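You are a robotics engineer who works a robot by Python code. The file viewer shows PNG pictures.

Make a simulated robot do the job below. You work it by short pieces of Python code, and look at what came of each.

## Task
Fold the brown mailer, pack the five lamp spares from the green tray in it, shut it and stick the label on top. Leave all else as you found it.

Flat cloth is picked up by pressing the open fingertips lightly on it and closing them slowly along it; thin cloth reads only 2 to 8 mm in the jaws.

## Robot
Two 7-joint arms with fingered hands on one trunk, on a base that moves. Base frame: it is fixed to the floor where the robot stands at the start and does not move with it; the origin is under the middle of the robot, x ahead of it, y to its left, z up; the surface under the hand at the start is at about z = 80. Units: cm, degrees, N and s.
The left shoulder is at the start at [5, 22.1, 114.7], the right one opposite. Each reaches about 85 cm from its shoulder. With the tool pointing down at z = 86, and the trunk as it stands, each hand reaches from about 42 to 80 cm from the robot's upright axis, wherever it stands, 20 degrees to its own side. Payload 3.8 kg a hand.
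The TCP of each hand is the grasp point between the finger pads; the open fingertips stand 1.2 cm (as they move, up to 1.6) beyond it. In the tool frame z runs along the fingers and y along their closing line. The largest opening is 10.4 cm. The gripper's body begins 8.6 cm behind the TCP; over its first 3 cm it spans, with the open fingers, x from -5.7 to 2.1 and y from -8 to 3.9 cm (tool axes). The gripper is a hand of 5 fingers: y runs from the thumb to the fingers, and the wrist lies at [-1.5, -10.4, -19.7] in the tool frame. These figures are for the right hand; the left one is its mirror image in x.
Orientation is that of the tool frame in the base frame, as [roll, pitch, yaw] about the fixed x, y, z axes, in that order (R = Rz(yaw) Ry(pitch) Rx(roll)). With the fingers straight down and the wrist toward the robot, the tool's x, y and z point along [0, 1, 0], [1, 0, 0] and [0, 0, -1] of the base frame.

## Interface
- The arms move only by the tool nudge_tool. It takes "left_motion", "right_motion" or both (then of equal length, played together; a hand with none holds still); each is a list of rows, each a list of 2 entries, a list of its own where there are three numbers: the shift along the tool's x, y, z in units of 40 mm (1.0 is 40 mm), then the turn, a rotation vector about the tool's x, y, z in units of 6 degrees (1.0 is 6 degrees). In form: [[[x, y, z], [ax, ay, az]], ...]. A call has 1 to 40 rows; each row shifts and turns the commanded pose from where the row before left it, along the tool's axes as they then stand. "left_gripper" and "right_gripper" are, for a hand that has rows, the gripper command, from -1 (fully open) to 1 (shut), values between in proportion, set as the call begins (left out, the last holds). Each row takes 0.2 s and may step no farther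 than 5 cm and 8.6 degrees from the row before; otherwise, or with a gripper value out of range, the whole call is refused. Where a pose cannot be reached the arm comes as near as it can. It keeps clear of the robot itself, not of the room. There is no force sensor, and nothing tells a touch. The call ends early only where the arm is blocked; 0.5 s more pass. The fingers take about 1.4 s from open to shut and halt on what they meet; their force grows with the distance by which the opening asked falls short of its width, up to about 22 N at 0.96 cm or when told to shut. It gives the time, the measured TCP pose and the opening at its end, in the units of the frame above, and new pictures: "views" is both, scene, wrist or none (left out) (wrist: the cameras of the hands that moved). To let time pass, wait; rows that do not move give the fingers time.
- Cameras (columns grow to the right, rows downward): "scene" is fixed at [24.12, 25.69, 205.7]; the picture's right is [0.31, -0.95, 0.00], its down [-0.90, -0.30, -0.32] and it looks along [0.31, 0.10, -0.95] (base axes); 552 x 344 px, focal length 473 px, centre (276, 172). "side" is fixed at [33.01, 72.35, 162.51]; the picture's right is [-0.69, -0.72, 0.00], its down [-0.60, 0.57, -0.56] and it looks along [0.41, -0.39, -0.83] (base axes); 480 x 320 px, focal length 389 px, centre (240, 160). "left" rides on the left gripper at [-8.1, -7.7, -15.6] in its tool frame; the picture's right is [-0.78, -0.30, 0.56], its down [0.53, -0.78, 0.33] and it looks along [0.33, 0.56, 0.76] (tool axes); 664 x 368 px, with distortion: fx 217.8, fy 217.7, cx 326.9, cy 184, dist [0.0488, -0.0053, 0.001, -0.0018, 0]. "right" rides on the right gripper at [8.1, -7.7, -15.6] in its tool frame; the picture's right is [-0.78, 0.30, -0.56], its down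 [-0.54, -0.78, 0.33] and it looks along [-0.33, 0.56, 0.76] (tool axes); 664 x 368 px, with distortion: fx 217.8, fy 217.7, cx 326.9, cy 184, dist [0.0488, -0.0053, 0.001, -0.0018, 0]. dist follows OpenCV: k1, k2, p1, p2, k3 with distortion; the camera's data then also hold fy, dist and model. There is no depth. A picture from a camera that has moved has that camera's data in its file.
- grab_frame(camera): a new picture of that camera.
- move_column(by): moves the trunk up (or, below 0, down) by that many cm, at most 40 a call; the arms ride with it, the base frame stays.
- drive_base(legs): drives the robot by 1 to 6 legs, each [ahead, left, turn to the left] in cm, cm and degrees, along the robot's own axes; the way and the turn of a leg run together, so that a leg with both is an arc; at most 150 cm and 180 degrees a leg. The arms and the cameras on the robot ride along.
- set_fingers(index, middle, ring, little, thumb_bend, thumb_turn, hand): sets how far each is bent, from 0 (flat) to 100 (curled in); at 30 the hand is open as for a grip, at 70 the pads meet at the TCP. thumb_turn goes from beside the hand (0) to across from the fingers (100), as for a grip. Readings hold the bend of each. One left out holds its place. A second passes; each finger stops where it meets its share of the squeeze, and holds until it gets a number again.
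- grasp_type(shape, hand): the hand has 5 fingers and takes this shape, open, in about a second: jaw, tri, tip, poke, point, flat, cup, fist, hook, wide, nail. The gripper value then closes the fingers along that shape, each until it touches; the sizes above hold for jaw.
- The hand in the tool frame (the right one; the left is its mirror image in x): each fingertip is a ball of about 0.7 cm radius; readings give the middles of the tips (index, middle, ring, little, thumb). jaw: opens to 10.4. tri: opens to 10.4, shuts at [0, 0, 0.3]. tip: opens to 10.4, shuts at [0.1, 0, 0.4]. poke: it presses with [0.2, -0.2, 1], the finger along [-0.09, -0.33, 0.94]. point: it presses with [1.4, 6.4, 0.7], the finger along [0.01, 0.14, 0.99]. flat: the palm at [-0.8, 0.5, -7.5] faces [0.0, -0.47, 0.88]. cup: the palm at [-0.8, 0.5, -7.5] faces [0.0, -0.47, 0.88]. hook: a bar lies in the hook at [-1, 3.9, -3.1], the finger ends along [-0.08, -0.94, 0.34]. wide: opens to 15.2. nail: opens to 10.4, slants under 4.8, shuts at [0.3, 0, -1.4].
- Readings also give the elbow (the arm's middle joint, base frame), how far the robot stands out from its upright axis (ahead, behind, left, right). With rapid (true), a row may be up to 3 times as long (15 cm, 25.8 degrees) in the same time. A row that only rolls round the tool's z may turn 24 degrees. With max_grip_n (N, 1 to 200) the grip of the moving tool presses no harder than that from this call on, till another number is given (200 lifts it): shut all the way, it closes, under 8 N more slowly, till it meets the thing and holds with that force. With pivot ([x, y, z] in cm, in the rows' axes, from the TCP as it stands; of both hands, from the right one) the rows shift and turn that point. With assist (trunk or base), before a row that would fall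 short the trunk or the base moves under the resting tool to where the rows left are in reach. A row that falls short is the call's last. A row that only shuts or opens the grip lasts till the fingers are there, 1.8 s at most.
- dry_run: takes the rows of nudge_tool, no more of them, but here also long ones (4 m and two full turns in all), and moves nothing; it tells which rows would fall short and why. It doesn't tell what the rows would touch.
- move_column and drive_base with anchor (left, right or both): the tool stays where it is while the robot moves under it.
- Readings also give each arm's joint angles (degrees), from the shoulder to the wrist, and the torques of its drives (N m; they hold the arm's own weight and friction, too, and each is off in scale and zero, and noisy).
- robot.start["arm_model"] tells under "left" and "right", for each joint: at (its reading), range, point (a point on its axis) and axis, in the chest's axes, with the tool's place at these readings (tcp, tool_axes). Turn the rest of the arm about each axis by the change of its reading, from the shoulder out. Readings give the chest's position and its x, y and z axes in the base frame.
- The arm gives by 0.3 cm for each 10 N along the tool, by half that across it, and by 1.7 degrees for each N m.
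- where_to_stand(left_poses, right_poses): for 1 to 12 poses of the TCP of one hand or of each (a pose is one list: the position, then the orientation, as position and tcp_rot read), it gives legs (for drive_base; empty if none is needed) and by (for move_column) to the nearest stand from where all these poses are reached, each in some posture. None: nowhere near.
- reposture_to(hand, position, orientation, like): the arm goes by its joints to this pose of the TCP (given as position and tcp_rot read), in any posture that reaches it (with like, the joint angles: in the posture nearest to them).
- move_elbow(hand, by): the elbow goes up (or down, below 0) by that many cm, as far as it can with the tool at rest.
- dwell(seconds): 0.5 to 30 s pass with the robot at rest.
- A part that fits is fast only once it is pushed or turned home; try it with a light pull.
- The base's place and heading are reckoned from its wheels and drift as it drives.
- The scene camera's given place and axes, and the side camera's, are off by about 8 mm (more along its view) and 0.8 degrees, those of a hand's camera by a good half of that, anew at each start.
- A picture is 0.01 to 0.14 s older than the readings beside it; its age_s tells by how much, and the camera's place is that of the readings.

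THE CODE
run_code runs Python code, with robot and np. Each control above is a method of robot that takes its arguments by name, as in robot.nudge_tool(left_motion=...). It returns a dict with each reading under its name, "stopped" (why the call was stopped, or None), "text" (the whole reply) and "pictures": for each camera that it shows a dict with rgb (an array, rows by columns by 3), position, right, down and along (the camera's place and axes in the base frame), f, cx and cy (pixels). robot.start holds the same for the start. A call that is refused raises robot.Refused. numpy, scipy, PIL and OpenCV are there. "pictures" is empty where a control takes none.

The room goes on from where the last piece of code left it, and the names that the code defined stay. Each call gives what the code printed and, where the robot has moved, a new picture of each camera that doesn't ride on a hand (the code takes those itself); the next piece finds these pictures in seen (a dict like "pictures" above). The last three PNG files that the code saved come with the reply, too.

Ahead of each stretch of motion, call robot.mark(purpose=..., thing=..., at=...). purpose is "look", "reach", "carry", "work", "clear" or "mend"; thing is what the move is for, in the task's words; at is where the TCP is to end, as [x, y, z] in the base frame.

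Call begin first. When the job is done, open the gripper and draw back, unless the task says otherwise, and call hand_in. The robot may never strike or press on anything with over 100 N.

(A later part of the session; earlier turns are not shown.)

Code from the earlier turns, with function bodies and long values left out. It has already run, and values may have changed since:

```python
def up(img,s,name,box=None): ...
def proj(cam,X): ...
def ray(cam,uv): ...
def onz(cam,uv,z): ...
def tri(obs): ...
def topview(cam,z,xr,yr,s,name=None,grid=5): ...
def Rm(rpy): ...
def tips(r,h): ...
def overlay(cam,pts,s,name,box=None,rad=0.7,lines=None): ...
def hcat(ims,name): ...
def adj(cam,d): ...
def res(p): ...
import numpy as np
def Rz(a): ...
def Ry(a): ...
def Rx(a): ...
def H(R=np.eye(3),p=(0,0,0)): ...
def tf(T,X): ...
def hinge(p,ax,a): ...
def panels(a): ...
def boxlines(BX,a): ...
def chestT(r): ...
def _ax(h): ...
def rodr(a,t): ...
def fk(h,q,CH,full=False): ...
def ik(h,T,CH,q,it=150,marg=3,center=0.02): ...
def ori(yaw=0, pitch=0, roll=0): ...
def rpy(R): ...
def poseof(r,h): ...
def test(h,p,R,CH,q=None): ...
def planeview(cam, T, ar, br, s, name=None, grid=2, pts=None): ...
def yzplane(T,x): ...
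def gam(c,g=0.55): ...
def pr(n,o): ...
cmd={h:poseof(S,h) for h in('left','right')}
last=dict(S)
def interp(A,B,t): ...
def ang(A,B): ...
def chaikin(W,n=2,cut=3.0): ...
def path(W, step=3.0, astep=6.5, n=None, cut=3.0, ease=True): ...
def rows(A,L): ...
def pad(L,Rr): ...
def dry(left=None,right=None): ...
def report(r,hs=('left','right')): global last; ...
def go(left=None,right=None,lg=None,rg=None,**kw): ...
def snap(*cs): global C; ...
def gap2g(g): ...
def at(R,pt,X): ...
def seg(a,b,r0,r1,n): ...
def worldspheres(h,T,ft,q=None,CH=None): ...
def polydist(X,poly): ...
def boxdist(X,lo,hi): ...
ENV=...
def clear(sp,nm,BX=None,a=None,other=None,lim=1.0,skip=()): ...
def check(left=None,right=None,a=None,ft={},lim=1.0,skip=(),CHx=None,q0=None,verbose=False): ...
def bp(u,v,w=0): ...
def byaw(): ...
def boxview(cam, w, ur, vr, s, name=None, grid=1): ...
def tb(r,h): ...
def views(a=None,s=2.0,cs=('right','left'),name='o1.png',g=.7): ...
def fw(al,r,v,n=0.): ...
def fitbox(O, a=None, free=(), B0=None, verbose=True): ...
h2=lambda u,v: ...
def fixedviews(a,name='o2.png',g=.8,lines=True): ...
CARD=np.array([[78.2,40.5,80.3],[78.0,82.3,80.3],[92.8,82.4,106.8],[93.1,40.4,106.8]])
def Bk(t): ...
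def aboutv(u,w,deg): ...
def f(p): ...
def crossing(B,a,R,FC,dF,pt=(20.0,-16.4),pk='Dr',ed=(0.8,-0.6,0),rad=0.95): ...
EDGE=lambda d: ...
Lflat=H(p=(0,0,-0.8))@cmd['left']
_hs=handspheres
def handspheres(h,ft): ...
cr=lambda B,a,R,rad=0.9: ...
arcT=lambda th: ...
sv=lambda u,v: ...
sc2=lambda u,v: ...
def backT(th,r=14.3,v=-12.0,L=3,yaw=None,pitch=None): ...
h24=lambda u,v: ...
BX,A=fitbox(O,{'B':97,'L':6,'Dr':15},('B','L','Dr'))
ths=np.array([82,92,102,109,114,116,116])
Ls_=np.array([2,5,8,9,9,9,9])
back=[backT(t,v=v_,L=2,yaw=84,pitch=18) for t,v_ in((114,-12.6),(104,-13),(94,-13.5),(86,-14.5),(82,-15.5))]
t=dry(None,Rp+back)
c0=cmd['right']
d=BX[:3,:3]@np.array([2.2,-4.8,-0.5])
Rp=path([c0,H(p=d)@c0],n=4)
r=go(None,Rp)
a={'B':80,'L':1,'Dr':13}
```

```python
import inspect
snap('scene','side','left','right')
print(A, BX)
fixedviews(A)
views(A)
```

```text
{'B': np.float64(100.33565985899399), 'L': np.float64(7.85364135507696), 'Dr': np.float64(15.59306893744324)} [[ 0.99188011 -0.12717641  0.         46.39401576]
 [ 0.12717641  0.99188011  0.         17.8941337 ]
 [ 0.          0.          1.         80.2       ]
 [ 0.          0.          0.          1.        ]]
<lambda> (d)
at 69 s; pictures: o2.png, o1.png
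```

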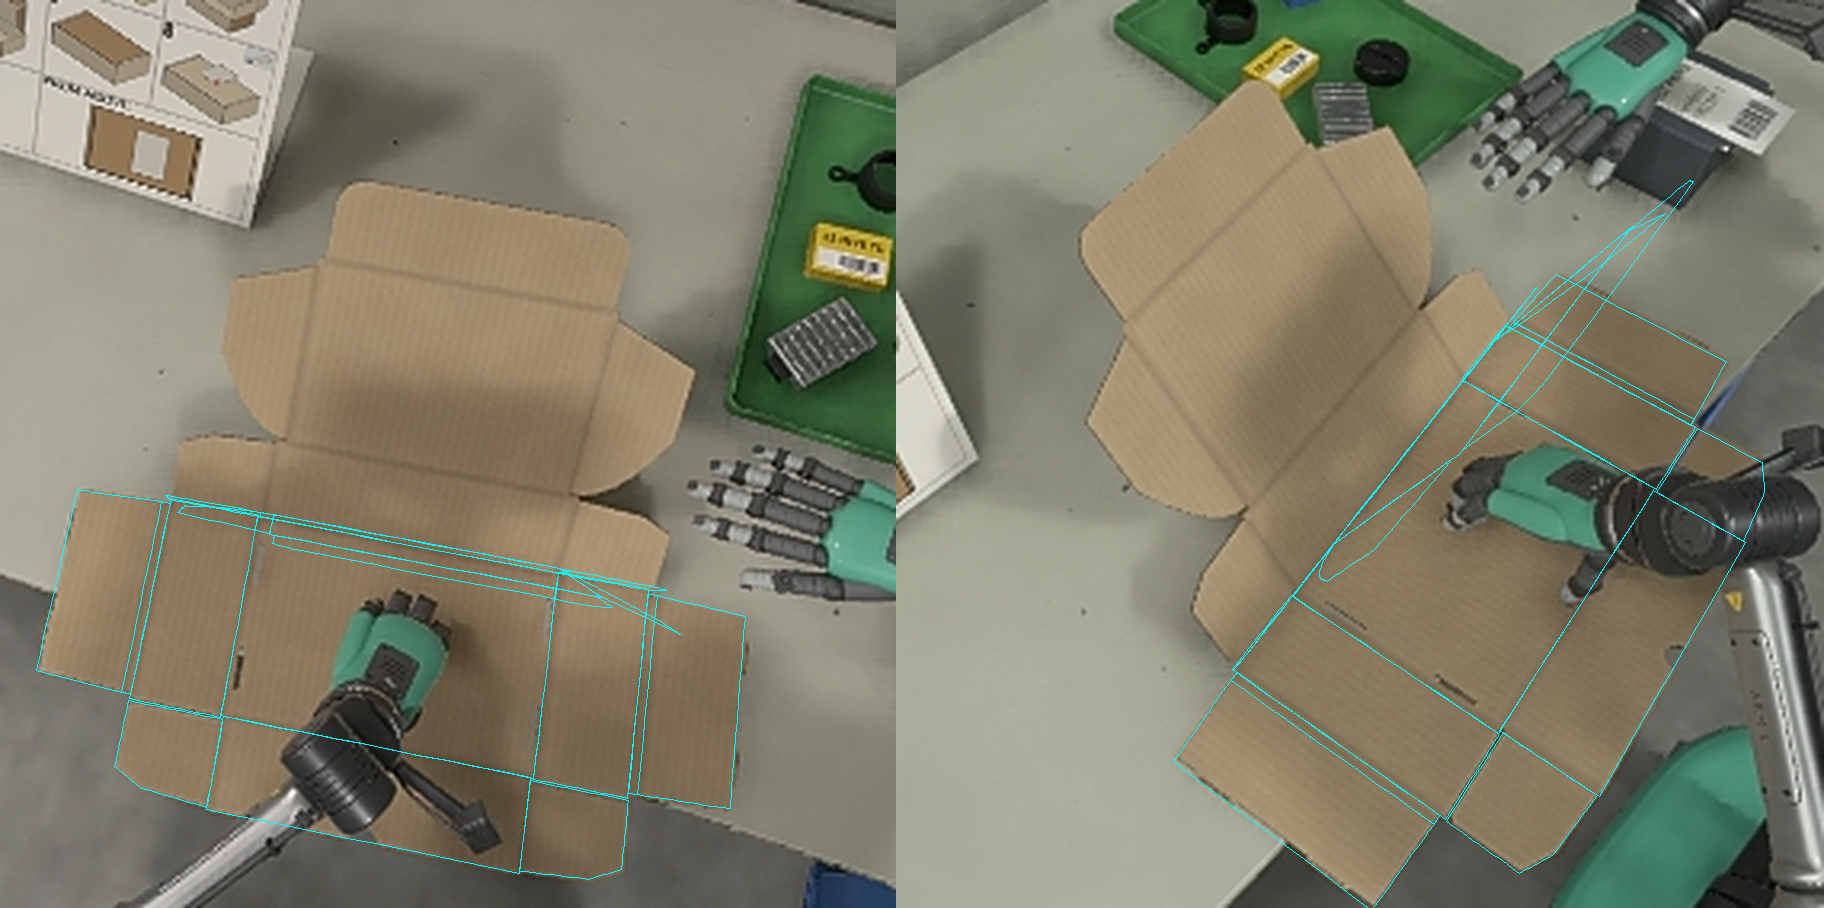

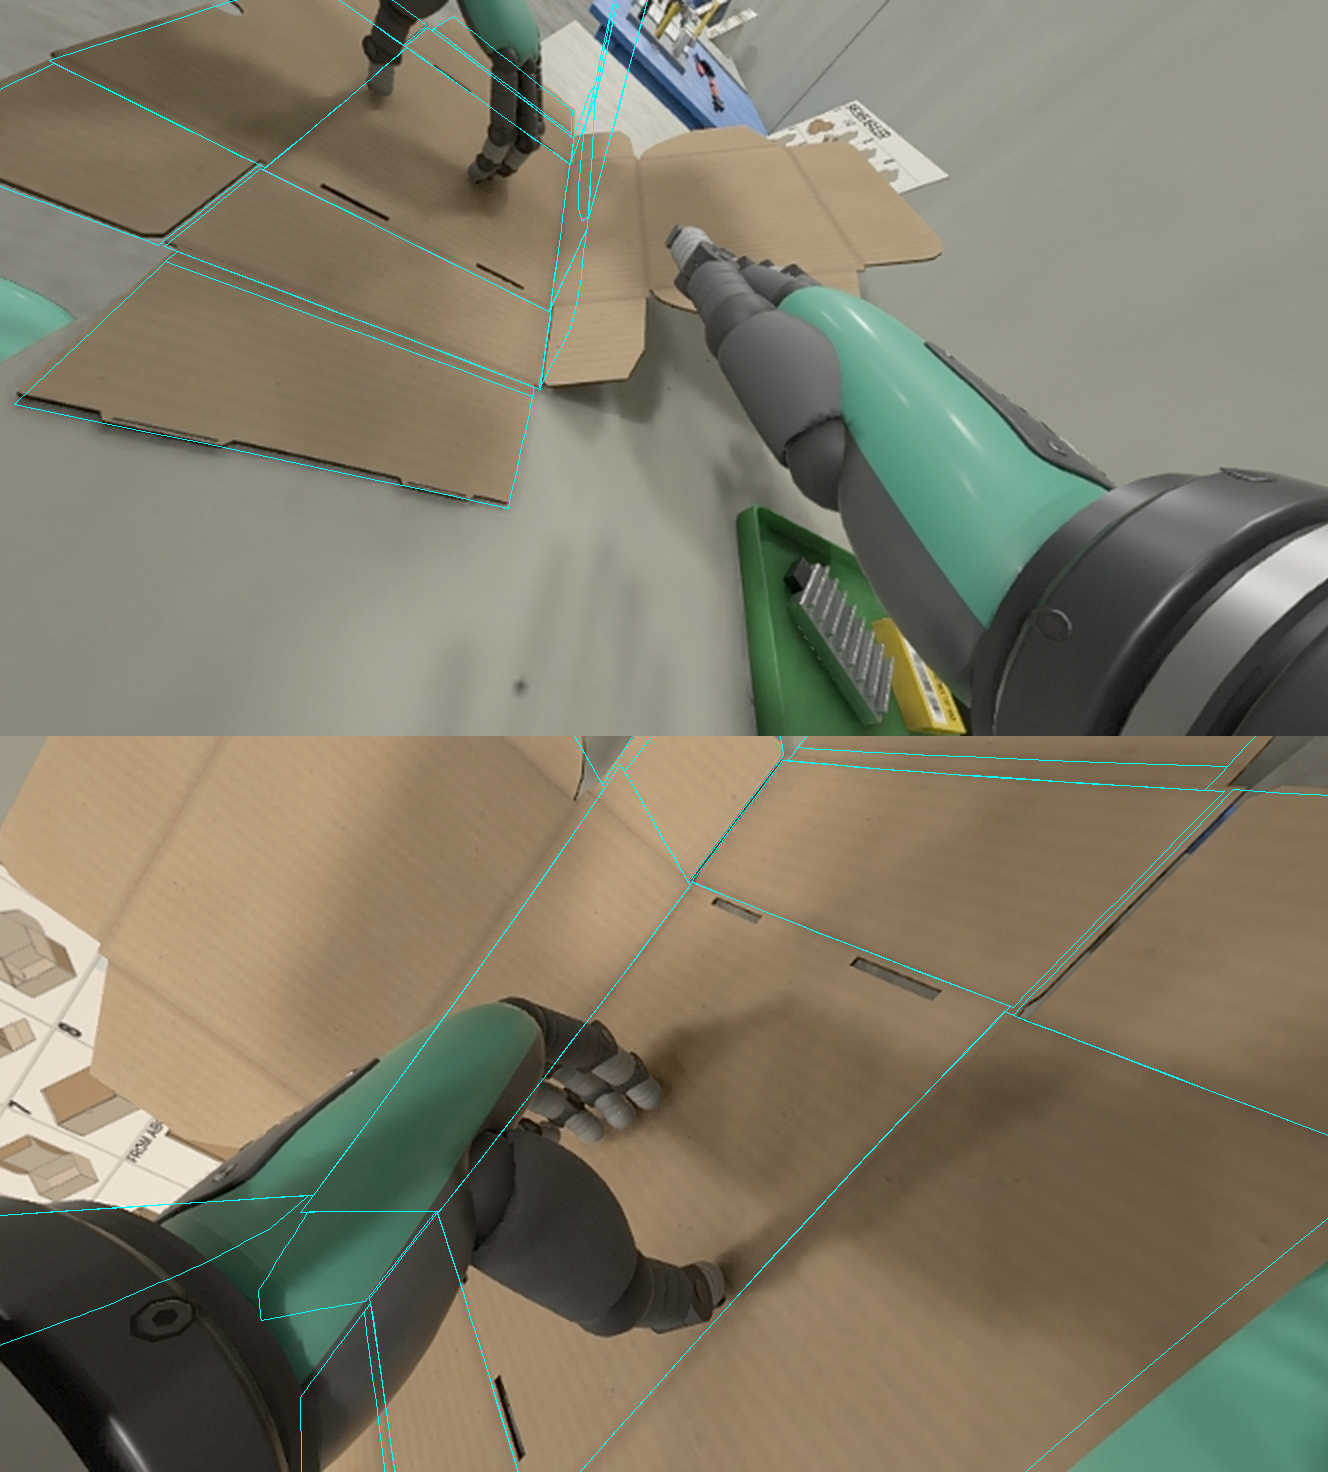

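```python
a=dict(A); a.update(B=42,L=0,Dr=10)
fixedviews(a); views(a)
import dis
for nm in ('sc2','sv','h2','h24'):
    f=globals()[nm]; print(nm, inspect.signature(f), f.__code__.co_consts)
P=panels(a); print(P.keys()); print(P['L'])
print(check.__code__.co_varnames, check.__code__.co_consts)
```

```text
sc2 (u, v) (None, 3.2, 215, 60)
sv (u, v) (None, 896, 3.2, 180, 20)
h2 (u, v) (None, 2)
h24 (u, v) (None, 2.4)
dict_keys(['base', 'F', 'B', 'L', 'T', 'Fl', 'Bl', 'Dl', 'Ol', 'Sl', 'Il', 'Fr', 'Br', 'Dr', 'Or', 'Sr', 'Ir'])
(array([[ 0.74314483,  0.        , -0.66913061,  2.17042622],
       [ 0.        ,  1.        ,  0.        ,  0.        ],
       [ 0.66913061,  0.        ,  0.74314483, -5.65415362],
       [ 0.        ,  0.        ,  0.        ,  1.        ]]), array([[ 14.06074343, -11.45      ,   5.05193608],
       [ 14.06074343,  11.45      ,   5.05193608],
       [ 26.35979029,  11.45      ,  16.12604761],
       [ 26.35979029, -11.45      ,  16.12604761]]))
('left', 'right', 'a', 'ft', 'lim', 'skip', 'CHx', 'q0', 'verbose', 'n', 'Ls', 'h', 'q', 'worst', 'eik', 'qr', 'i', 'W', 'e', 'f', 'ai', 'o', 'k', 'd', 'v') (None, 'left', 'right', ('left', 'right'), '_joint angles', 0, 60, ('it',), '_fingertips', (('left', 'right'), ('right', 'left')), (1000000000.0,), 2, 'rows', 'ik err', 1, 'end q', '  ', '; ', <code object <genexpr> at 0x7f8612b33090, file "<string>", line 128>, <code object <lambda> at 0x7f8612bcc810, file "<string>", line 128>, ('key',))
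at 69 s; pictures: o2.png, o1.png
```

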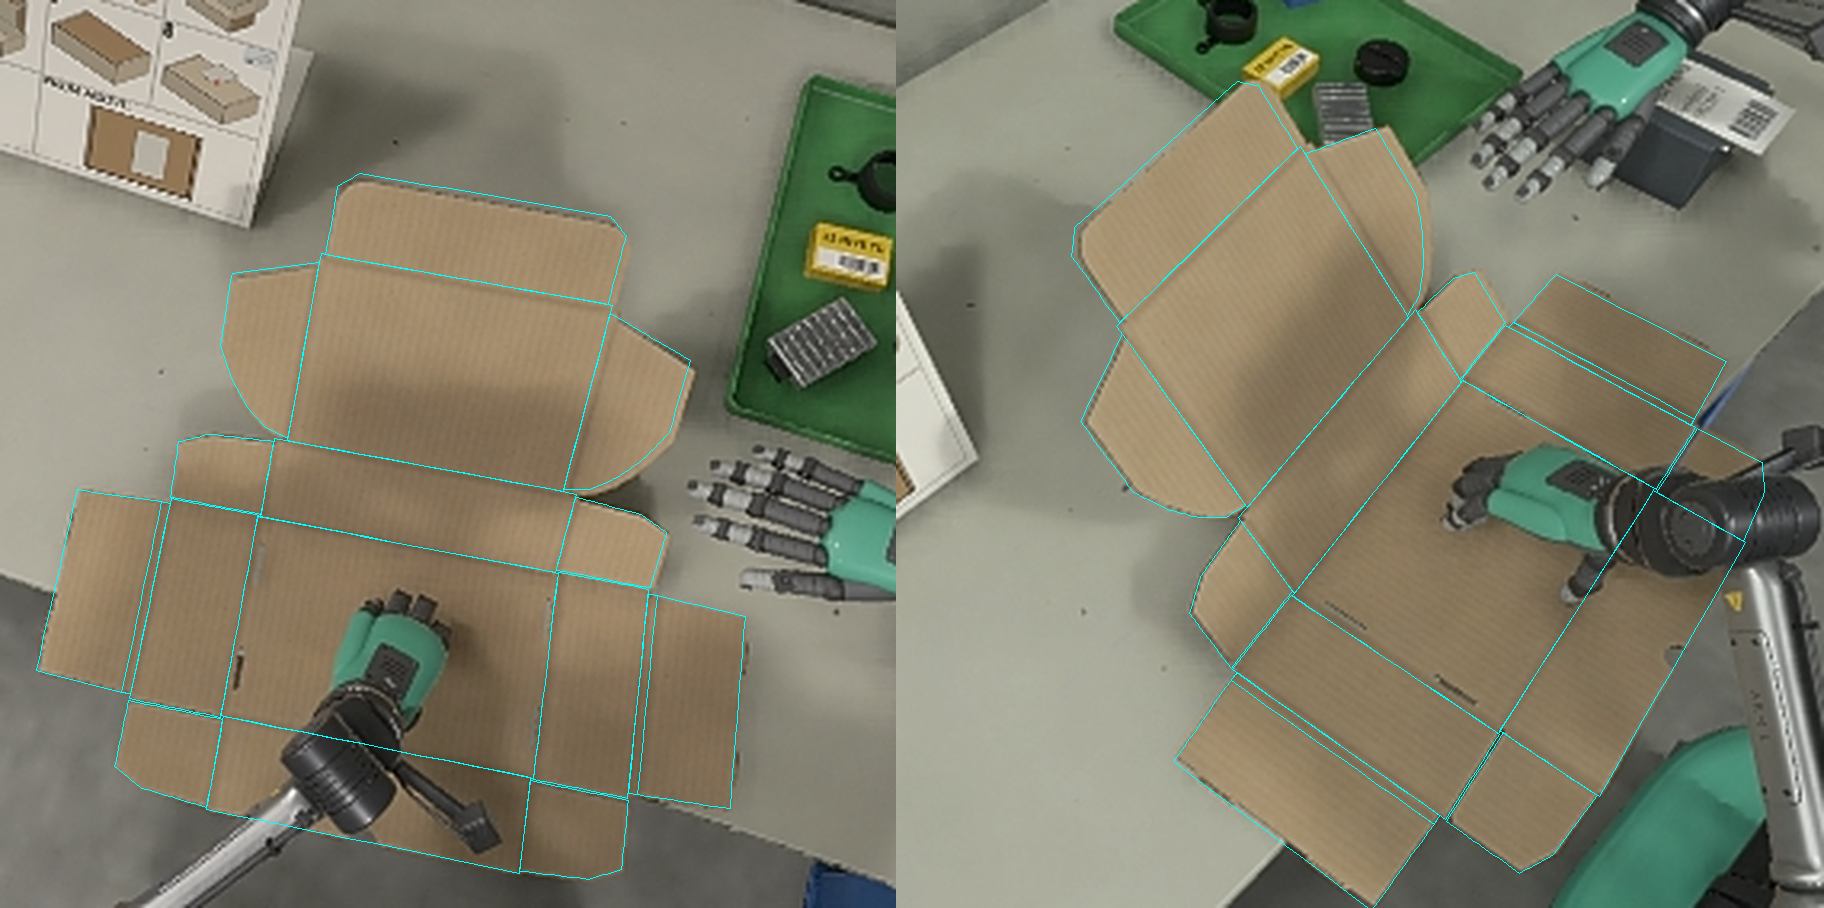

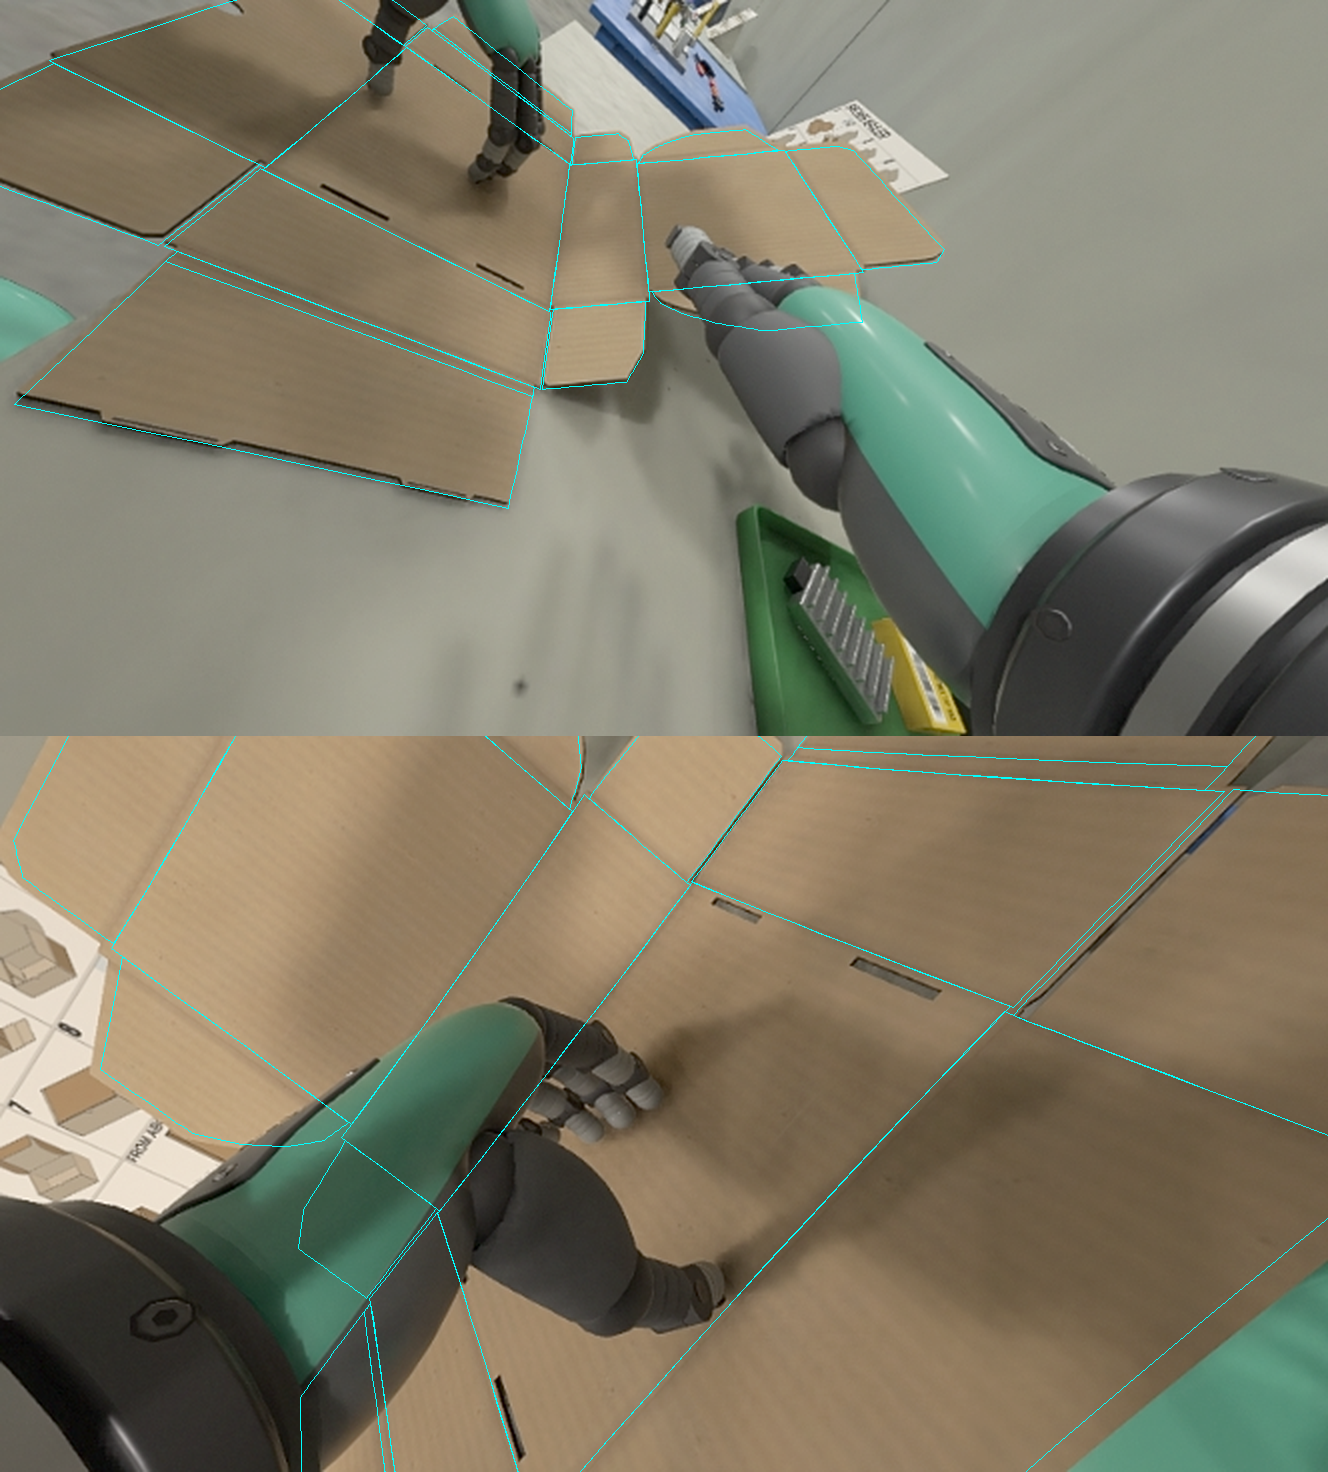

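```python
import types
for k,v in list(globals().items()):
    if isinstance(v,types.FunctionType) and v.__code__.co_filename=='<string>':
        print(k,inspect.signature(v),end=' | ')
print()
print({k:(v if not isinstance(v,str) or len(v)<200 else '...') for k,v in last.items() if k not in('pictures',)})
for th in (42,60,90,117):
    T=backT(th); print(th, np.round(T[:3,3],1), np.round(rpy(T),0) if True else '')
print(cmd)
print(ENV, CARD)
```

```text
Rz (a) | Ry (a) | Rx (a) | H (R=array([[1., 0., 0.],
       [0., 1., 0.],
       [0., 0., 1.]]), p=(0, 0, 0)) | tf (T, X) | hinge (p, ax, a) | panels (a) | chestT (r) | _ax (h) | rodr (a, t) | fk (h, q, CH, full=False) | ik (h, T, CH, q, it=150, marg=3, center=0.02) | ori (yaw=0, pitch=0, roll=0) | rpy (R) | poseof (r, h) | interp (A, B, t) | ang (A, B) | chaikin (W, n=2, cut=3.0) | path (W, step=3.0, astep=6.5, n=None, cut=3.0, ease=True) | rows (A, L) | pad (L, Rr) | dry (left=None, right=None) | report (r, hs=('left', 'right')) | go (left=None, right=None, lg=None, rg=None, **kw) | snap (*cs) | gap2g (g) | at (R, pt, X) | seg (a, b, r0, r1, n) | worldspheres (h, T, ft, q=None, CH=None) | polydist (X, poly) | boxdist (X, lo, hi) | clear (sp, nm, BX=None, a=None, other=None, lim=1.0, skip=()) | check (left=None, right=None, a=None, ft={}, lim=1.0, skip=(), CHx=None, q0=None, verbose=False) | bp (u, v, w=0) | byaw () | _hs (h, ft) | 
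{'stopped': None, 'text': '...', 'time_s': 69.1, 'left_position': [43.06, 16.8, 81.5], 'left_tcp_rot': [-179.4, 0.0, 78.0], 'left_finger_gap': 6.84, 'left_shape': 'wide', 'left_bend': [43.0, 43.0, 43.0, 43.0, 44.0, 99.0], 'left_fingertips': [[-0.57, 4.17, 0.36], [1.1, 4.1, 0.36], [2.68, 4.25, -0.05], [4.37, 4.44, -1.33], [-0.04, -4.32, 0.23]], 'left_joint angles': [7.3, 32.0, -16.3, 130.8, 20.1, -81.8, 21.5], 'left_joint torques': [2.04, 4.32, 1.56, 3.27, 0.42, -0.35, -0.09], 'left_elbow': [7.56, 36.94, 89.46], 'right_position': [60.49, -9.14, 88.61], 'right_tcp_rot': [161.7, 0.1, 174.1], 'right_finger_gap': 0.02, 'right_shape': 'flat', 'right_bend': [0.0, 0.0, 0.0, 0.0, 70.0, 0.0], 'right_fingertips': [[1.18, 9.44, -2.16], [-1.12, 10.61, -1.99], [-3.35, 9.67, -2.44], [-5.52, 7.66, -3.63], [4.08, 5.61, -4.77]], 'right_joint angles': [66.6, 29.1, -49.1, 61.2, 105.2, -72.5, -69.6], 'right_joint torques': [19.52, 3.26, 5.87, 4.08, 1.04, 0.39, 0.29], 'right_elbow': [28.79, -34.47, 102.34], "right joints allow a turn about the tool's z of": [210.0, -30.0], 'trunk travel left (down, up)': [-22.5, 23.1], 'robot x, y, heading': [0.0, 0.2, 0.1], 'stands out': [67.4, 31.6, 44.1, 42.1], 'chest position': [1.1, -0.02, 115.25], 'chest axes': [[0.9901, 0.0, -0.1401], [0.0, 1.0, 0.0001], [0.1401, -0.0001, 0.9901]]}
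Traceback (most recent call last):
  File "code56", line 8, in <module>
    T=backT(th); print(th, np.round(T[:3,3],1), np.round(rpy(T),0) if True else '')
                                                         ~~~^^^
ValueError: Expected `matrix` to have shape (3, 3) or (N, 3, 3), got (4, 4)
at 69 s; pictures: none, as the robot has not moved
```

```python
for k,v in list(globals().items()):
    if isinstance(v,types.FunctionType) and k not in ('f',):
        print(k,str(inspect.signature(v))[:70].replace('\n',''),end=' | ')
print()
for th in (42,60,90,117):
    T=backT(th); print(th, np.round(T[:3,3],1), np.round(T[:3,:3],2).tolist())
print({k:np.round(v,2).tolist() for k,v in cmd.items()})
print(ENV, CARD)
sp,nm=_hs('right',np.array(last['right_fingertips']))
print(len(sp)); 
for s,n in zip(sp,nm): print(n,np.round(s,1),end='; ')
print()
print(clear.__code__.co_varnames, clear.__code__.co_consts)
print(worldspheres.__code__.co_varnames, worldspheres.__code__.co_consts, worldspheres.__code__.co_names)
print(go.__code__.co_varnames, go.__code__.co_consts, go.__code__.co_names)
```

```text
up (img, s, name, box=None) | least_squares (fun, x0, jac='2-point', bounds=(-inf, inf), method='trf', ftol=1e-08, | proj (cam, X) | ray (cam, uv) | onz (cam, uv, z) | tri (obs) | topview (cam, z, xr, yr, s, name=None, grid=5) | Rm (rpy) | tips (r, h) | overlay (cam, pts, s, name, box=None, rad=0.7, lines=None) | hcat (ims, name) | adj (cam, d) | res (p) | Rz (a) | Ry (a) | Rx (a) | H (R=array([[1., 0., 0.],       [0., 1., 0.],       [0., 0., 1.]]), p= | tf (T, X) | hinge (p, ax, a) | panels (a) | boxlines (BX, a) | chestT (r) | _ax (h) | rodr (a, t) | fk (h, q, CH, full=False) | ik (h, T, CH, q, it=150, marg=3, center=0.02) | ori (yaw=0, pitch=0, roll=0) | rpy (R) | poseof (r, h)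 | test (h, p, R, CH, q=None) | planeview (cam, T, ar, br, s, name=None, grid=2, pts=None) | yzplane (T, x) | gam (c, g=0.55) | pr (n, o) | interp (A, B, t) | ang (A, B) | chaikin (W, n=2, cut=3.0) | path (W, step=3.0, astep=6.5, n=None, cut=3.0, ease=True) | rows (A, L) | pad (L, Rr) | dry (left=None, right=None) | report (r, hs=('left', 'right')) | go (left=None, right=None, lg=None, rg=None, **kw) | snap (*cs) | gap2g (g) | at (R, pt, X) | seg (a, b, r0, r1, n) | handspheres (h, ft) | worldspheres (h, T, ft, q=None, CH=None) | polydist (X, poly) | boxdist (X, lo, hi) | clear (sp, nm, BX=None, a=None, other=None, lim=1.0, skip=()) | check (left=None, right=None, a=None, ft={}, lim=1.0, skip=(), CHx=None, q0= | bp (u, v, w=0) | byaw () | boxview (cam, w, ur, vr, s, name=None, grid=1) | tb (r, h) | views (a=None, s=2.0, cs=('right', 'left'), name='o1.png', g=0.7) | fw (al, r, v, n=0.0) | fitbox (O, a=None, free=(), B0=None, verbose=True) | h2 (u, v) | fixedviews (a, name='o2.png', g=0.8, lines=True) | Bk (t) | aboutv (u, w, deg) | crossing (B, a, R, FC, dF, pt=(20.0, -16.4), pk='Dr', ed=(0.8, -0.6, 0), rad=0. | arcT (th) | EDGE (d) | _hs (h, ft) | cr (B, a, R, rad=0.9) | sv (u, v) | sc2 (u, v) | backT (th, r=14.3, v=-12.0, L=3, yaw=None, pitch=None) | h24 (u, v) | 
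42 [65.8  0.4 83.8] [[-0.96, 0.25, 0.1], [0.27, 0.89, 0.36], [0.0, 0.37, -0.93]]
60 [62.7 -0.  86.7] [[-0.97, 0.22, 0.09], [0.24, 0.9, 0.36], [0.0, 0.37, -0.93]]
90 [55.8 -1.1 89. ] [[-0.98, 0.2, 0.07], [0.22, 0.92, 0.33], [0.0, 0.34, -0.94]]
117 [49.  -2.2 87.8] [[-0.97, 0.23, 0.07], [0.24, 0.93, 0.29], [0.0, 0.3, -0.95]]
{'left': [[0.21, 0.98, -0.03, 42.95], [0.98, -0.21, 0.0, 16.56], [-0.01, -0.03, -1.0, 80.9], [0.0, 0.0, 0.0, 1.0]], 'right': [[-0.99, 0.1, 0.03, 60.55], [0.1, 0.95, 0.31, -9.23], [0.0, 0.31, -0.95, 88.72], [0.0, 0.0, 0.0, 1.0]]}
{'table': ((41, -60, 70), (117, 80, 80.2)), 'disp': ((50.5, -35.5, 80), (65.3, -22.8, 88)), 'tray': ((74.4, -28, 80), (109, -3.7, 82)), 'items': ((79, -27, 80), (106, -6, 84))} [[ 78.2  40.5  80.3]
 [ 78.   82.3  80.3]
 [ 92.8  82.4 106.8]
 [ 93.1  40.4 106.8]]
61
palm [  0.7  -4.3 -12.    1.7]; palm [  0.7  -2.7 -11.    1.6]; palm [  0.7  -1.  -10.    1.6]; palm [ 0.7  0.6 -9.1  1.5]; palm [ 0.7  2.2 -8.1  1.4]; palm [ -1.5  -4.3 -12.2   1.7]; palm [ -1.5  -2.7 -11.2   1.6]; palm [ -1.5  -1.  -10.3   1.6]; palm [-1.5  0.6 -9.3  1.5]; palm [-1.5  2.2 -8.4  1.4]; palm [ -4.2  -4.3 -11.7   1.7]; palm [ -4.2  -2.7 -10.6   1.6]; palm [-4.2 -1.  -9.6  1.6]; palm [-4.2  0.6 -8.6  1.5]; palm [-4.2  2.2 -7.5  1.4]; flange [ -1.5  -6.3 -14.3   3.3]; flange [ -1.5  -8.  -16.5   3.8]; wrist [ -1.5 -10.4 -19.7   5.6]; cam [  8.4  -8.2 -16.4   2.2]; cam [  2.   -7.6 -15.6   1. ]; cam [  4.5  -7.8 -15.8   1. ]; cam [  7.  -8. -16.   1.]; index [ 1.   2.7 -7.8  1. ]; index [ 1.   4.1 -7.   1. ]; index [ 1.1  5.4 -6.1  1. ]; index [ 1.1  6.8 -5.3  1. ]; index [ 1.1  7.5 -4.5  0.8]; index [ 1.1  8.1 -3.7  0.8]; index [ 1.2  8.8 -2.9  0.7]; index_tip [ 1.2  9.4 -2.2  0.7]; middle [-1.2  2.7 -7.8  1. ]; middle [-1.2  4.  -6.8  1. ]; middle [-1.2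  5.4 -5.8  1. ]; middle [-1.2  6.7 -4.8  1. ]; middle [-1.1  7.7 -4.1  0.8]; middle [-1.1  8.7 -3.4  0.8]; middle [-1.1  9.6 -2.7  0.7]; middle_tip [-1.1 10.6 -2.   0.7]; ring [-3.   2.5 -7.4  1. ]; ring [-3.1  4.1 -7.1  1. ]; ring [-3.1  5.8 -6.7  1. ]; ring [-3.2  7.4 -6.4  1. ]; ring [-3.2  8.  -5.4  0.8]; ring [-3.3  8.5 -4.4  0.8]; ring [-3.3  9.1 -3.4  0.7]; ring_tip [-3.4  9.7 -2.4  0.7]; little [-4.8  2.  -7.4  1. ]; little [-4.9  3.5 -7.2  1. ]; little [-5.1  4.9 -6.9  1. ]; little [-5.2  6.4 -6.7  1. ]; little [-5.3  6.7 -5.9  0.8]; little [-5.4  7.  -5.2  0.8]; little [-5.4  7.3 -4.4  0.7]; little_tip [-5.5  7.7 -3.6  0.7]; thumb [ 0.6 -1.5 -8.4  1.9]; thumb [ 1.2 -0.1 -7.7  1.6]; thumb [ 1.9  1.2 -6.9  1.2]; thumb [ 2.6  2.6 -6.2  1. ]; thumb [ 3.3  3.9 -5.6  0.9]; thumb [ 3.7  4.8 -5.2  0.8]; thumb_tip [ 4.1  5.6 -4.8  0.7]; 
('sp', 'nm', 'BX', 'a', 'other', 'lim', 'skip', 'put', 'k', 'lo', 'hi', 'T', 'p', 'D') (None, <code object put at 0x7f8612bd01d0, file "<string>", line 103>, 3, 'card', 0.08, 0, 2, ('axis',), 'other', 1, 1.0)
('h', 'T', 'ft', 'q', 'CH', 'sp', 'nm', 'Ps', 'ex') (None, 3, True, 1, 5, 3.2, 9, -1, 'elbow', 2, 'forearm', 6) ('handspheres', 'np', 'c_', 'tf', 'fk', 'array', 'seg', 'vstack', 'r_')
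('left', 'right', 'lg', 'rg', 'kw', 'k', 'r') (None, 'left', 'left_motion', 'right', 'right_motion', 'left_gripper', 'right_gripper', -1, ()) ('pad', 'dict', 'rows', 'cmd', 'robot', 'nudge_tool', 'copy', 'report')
at 69 s; pictures: none, as the robot has not moved
```

```python
A=dict(B=42.5,L=2,Dr=10)
ftL=np.array(last['left_fingertips'])
CH=chestT(last)
def bori(yaw,pitch=0,roll=0): return ori(byaw()+yaw,pitch,roll)
print(byaw(), np.round(Lflat,2))
qL=np.array(last['left_joint angles']); qR=np.array(last['right_joint angles'])
for yaw in (-10,-25,-40,-55):
    R=bori(yaw); T=H(R,bp(3.0,24.3,0)); T[2,3]=Lflat[2,3]
    out=ik('left',T,CH,qL); 
    tipsb=tf(np.linalg.inv(BX),tf(T,ftL))
    print(yaw,np.round(tipsb,1).tolist(), [np.round(o,1) for o in out])
    sp,nm=worldspheres('left',T,ftL,out[0],CH)
    for B in (60,90,110,125,140,160,175):
        o=clear(sp,nm,BX,dict(B=B,L=2),lim=2.5,skip=('table','Il','Sl','Ol'))
        print('  ',B,o)
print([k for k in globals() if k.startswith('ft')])
```

```text
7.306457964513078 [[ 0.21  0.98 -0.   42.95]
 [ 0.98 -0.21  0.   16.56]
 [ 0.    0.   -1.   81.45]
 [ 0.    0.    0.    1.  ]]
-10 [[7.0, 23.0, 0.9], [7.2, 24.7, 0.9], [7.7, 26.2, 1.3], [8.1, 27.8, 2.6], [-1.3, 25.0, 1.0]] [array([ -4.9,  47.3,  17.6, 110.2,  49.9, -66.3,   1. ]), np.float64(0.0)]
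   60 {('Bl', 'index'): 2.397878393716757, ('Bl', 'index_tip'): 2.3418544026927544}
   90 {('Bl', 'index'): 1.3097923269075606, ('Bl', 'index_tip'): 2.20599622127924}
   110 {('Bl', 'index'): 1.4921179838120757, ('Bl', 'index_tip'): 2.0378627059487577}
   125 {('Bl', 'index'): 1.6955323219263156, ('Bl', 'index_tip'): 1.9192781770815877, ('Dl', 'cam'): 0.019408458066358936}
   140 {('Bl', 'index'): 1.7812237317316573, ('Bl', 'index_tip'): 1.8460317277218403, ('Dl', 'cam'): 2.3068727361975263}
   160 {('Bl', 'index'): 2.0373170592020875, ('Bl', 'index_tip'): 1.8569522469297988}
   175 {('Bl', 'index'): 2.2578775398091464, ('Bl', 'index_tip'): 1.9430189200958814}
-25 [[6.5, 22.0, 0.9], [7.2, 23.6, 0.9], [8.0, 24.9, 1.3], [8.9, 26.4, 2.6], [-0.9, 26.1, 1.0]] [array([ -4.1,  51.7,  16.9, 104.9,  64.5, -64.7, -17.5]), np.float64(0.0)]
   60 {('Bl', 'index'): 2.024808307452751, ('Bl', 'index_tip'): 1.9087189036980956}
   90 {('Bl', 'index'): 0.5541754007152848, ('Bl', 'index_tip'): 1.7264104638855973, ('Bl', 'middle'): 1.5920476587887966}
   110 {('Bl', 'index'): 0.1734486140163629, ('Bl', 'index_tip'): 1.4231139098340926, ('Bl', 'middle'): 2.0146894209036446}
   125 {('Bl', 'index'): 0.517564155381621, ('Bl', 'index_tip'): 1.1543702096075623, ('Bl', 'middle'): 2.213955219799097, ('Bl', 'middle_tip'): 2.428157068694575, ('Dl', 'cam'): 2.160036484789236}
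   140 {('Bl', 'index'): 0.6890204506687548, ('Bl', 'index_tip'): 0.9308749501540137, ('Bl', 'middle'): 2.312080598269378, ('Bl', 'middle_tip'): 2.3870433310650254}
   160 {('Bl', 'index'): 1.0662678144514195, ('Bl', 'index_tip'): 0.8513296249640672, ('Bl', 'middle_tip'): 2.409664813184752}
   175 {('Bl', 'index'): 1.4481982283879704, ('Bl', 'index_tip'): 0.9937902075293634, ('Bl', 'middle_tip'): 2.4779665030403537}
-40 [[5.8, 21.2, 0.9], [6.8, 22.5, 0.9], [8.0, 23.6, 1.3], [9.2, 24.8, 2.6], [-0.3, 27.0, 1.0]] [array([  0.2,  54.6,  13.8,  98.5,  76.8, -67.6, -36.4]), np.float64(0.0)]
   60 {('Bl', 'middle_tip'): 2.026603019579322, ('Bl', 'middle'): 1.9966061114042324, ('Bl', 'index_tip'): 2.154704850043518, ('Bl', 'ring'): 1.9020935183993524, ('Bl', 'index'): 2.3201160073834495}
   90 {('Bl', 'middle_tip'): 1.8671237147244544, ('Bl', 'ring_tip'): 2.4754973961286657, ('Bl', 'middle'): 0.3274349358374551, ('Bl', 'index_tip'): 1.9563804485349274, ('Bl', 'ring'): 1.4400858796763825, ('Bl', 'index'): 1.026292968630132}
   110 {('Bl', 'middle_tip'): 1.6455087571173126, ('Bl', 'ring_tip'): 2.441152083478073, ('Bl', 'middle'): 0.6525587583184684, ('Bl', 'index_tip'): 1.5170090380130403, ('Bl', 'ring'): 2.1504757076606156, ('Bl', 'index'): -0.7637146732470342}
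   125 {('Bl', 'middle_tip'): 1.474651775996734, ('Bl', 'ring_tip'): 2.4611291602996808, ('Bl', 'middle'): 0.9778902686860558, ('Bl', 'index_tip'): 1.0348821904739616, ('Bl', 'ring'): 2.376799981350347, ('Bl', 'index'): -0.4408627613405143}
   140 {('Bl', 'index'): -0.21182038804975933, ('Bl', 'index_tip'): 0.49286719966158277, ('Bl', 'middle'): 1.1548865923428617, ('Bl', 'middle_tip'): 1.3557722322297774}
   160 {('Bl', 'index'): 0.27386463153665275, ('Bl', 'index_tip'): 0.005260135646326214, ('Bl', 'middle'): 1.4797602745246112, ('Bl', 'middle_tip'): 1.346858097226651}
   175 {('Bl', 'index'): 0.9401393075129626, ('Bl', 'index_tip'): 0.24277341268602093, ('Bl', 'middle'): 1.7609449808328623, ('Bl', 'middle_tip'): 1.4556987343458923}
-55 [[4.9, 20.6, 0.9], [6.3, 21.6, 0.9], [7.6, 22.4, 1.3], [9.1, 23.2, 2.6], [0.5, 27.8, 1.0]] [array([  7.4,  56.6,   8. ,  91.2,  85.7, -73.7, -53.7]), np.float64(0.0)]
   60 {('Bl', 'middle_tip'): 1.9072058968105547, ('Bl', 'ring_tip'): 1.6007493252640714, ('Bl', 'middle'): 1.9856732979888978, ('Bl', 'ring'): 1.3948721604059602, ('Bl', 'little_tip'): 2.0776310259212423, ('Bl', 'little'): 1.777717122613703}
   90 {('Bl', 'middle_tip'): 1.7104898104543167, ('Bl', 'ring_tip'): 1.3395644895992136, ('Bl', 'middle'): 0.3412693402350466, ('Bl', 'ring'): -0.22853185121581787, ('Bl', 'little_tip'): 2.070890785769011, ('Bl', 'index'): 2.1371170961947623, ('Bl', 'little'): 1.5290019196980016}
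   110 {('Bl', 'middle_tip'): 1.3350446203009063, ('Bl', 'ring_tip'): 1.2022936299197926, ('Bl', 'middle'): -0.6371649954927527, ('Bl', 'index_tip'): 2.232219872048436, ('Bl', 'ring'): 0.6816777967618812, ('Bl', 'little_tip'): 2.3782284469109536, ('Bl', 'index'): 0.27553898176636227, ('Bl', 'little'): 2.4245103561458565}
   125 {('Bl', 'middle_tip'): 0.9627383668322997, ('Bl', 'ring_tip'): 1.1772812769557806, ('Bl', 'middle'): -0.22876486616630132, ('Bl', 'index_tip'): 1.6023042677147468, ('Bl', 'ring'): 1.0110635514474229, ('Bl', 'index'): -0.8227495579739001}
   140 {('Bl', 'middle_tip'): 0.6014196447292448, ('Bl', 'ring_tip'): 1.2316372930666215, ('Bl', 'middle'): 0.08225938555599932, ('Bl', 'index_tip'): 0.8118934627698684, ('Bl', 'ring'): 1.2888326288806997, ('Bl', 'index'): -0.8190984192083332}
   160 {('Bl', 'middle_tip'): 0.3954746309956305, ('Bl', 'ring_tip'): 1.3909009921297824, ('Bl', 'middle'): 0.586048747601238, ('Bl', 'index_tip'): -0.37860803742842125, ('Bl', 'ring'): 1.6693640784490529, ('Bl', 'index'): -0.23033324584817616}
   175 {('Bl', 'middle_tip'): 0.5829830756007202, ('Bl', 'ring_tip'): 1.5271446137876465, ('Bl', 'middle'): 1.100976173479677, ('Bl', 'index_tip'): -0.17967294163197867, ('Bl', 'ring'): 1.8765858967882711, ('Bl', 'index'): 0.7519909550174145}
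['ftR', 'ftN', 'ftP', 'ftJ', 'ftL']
at 69 s; pictures: none, as the robot has not moved
```

```python
ftW=np.array([[0.7,8.1,-1.3],[-1.1,8.5,-1.2],[-2.9,8.1,-1.6],[-4.6,7.0,-3.2],[0,-8.1,-1.4]])
def backW(th,r,v,yaw,pitch,off=0.9,ft=None):
    ft=ftW if ft is None else ft
    t=np.radians(th); X=bp(8.45+r*np.cos(t)+off*np.sin(t),v,r*np.sin(t)-off*np.cos(t))
    return at(bori(yaw,pitch),ft[0],X)
def ev(h,T,ft,a,q=None,lim=0.8,skip=(),other=None):
    q=np.array(last[h+'_joint angles']) if q is None else q
    q,e=ik(h,T,chestT(last),q)
    sp,nm=worldspheres(h,T,ft,q,chestT(last))
    o=clear(sp,nm,BX,a,other,lim=lim,skip=skip)
    print('  e%.1f'%e,np.round(q).astype(int).tolist(),'; '.join('%s/%s %.1f'%(k[0],k[1],v) for k,v in sorted(o.items(),key=lambda kv:kv[1])))
    return q
print(type(at(np.eye(3),ftW[0],np.zeros(3))))
q=qR
for p in [(36,14,-21,76,18),(36,14,-11,76,18),(42,14,-11,76,19),(60,13,-11,80,20),(80,11.5,-10.5,88,18),(100,10,-10,94,12),(120,9,-10,95,5),(135,9,-10,95,0),(160,9,-10,95,0),(172,9,-10,95,0)]:
    T=backW(*p); print(p,np.round(tf(np.linalg.inv(BX),tf(T,ftW[[0,4]])),1).tolist()); q=ev('right',T,ftW,dict(B=max(p[0],42),L=2,Dr=10),q)
```

```text
<class 'numpy.ndarray'>
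(36, 14, -21, 76, 18) [[20.3, -21.0, 7.5], [17.2, -36.1, 2.6]]
  e2.6 [78, 8, -49, 17, 104, -73, -91] 
(36, 14, -11, 76, 18) [[20.3, -11.0, 7.5], [17.2, -26.1, 2.6]]
  e2.1 [78, -1, -49, 17, 100, -67, -85] Dr/index -0.9; Dr/palm -0.5; Dr/middle -0.5; L/index 0.5
(42, 14, -11, 76, 19) [[19.5, -11.0, 8.7], [16.4, -26.1, 3.5]]
  e1.2 [78, -1, -46, 17, 99, -68, -85] Dr/index -0.7; Dr/middle -0.7; L/index -0.4; Dr/ring -0.2; Dr/palm -0.0; L/middle 0.3; L/index_tip 0.3; Dr/index_tip 0.4
(60, 13, -11, 80, 20) [[15.7, -11.0, 10.8], [13.8, -26.1, 5.4]]
  e0.0 [74, 5, -46, 32, 99, -73, -80] Dr/index -0.8; Dr/palm -0.3; Dr/middle -0.2; L/index -0.2; L/index_tip 0.3; Dr/index_tip 0.4
(80, 11.5, -10.5, 88, 18) [[11.3, -10.5, 11.2], [11.5, -26.0, 6.3]]
  e0.0 [72, 9, -48, 42, 98, -78, -78] Dr/index -0.4; Dr/palm -0.2; L/index -0.1; L/index_tip 0.3; Dr/index_tip 0.6
(100, 10, -10, 94, 12) [[7.6, -10.0, 10.0], [9.4, -25.8, 6.7]]
  e0.0 [71, 12, -51, 51, 96, -81, -74] L/index_tip 0.2; L/index 0.3; Dr/index 0.5
(120, 9, -10, 95, 5) [[4.7, -10.0, 8.2], [6.8, -26.0, 6.9]]
  e0.0 [69, 16, -55, 64, 92, -81, -67] L/index_tip 0.2; L/index 0.6
(135, 9, -10, 95, 0) [[2.7, -10.0, 7.0], [4.8, -26.1, 7.1]]
  e0.0 [68, 19, -58, 72, 88, -81, -61] L/index_tip 0.2
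(160, 9, -10, 95, 0) [[0.3, -10.0, 3.9], [2.4, -26.1, 4.0]]
  e0.0 [64, 22, -59, 78, 87, -77, -59] L/index_tip 0.2; B/middle_tip 0.6; L/middle_tip 0.6
(172, 9, -10, 95, 0) [[-0.3, -10.0, 2.1], [1.8, -26.1, 2.2]]
  e0.0 [62, 23, -60, 78, 86, -76, -60] L/index_tip 0.2; B/middle_tip 0.3; L/middle_tip 0.3
at 69 s; pictures: none, as the robot has not moved
```

```python
q=qR
for p in [(37,13,-22,67,18),(39,13,-12,68,19),(60,12.5,-11,78,20)]:
    T=backW(*p); print(p,np.round(tf(np.linalg.inv(BX),tf(T,ftW[[0,4]])),1).tolist()); q=ev('right',T,ftW,dict(B=max(p[0],42),L=2,Dr=10),q)
Lp=H(bori(-20),bp(3.1,24.8,0)); Lp[2,3]=Lflat[2,3]
def dz(T,d): T=T.copy(); T[2,3]+=d; return T
Lw=path([cmd['left'],dz(Lflat,2.2),dz(Lp,2.2),dz(Lp,-0.6)],step=3.5,cut=1.5)
R0=backW(37,13,-22.5,67,18)
Rmid=interp(cmd['right'],R0,0.4); Rmid[:3,3]+=BX[:3,1]*-1.0
Rw=path([cmd['right'],Rmid,R0],n=len(Lw))
check(Lw,Rw,A,ft={'right':ftW},lim=1.0)
print(len(Lw)); dry(Lw,Rw)
```

```text
(37, 13, -22, 67, 18) [[19.4, -22.0, 7.1], [14.0, -36.5, 2.2]]
  e0.0 [72, 15, -49, 32, 103, -67, -79] 
(39, 13, -12, 68, 19) [[19.1, -12.0, 7.5], [14.0, -26.5, 2.3]]
  e0.0 [71, 9, -52, 38, 100, -59, -71] Dr/middle -1.0; Dr/index -0.8; Dr/ring 0.1; L/index 0.7
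(60, 12.5, -11, 78, 20) [[15.5, -11.0, 10.4], [13.0, -26.1, 4.9]]
  e0.0 [72, 10, -51, 40, 102, -68, -75] Dr/index -0.7; Dr/middle -0.4; L/index -0.2; Dr/palm -0.2; L/index_tip 0.3; Dr/index_tip 0.4
rows 11 ik err {'left': np.float64(0.0), 'right': np.float64(0.0)} end q {'left': [-4, 48, 18, 106, 59, -66, -14], 'right': [72, 15, -47, 31, 102, -68, -80]}
  l Il/middle_tip -0.49@10; l Il/index_tip -0.49@10; l table/middle_tip -0.41@10; l table/index_tip -0.41@10; l Il/thumb_tip -0.36@10; l table/thumb_tip -0.28@10; l Il/ring_tip -0.07@10; l table/ring_tip 0.00@10; l Il/middle 0.46@10; l Il/index 0.46@10; l table/middle 0.54@10; l table/index 0.54@10; l Il/thumb 0.55@10; l table/thumb 0.63@10; l Il/ring 0.83@10; l table/ring 0.84@10; l base/middle_tip 0.96@0; l base/index_tip 0.96@0
11
at 69 s; pictures: scene, side
```

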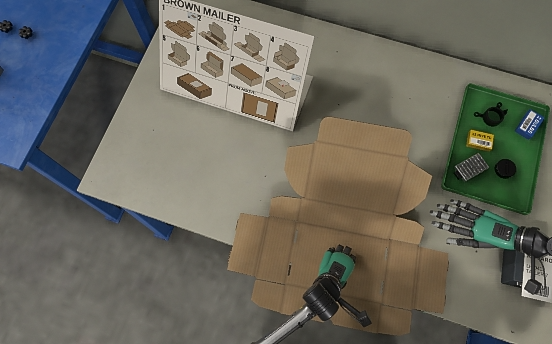

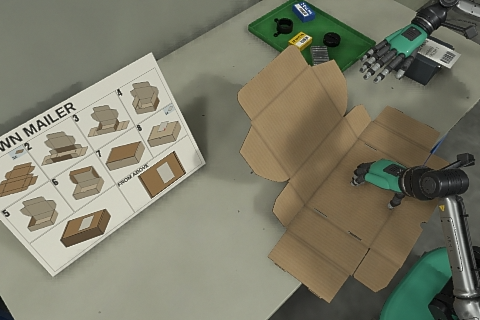

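```python
robot.mark(purpose='reach',thing='brown mailer: back wall and left side panel',at=np.round(R0[:3,3],1).tolist())
r=robot.grasp_type(shape='wide',hand='right')
r=go(Lw,Rw,rg=-1)
print(np.round(r['right_fingertips'],2).tolist(), r['right_bend'])
print(np.round(tb(r,'left'),1).tolist()); print(np.round(tb(r,'right'),1).tolist())
snap('scene','side','left','right'); fixedviews(A); views(A)
```

```text
>> None ["left joints allow a turn about the tool's z of: [160.0, -240.0]", "right joints allow a turn about the tool's z of: [160.0, 0.0]"]
left [46.41, 42.86, 81.35] [179.9, -0.3, 77.2] off [ 0.1  -0.03  0.5 ] 0.3 gap 7.17 q [-2, 46, 19, 106, 57, -69, -15]
right [67.17, -9.08, 83.4] [161.9, -0.1, 164.4] off [-0.    0.1  -0.17] 0.2 gap 15.18 q [73, 15, -48, 30, 103, -67, -80]
[[0.68, 8.19, -1.36], [-1.13, 8.25, -1.27], [-2.71, 8.38, -1.65], [-4.54, 7.81, -3.85], [-0.04, -8.36, -1.49]] [14.0, 16.0, 12.0, 0.0, 0.0, 100.0]
[[6.9, 22.8, 0.8], [7.4, 24.4, 0.8], [8.1, 25.8, 1.2], [8.9, 27.3, 2.5], [-0.9, 26.2, 0.7]]
[[19.4, -22.4, 7.0], [21.1, -23.0, 7.0], [22.6, -23.6, 7.4], [23.8, -25.4, 9.3], [13.9, -37.2, 2.0]]
at 73 s; pictures: scene, side, o2.png, o1.png
```

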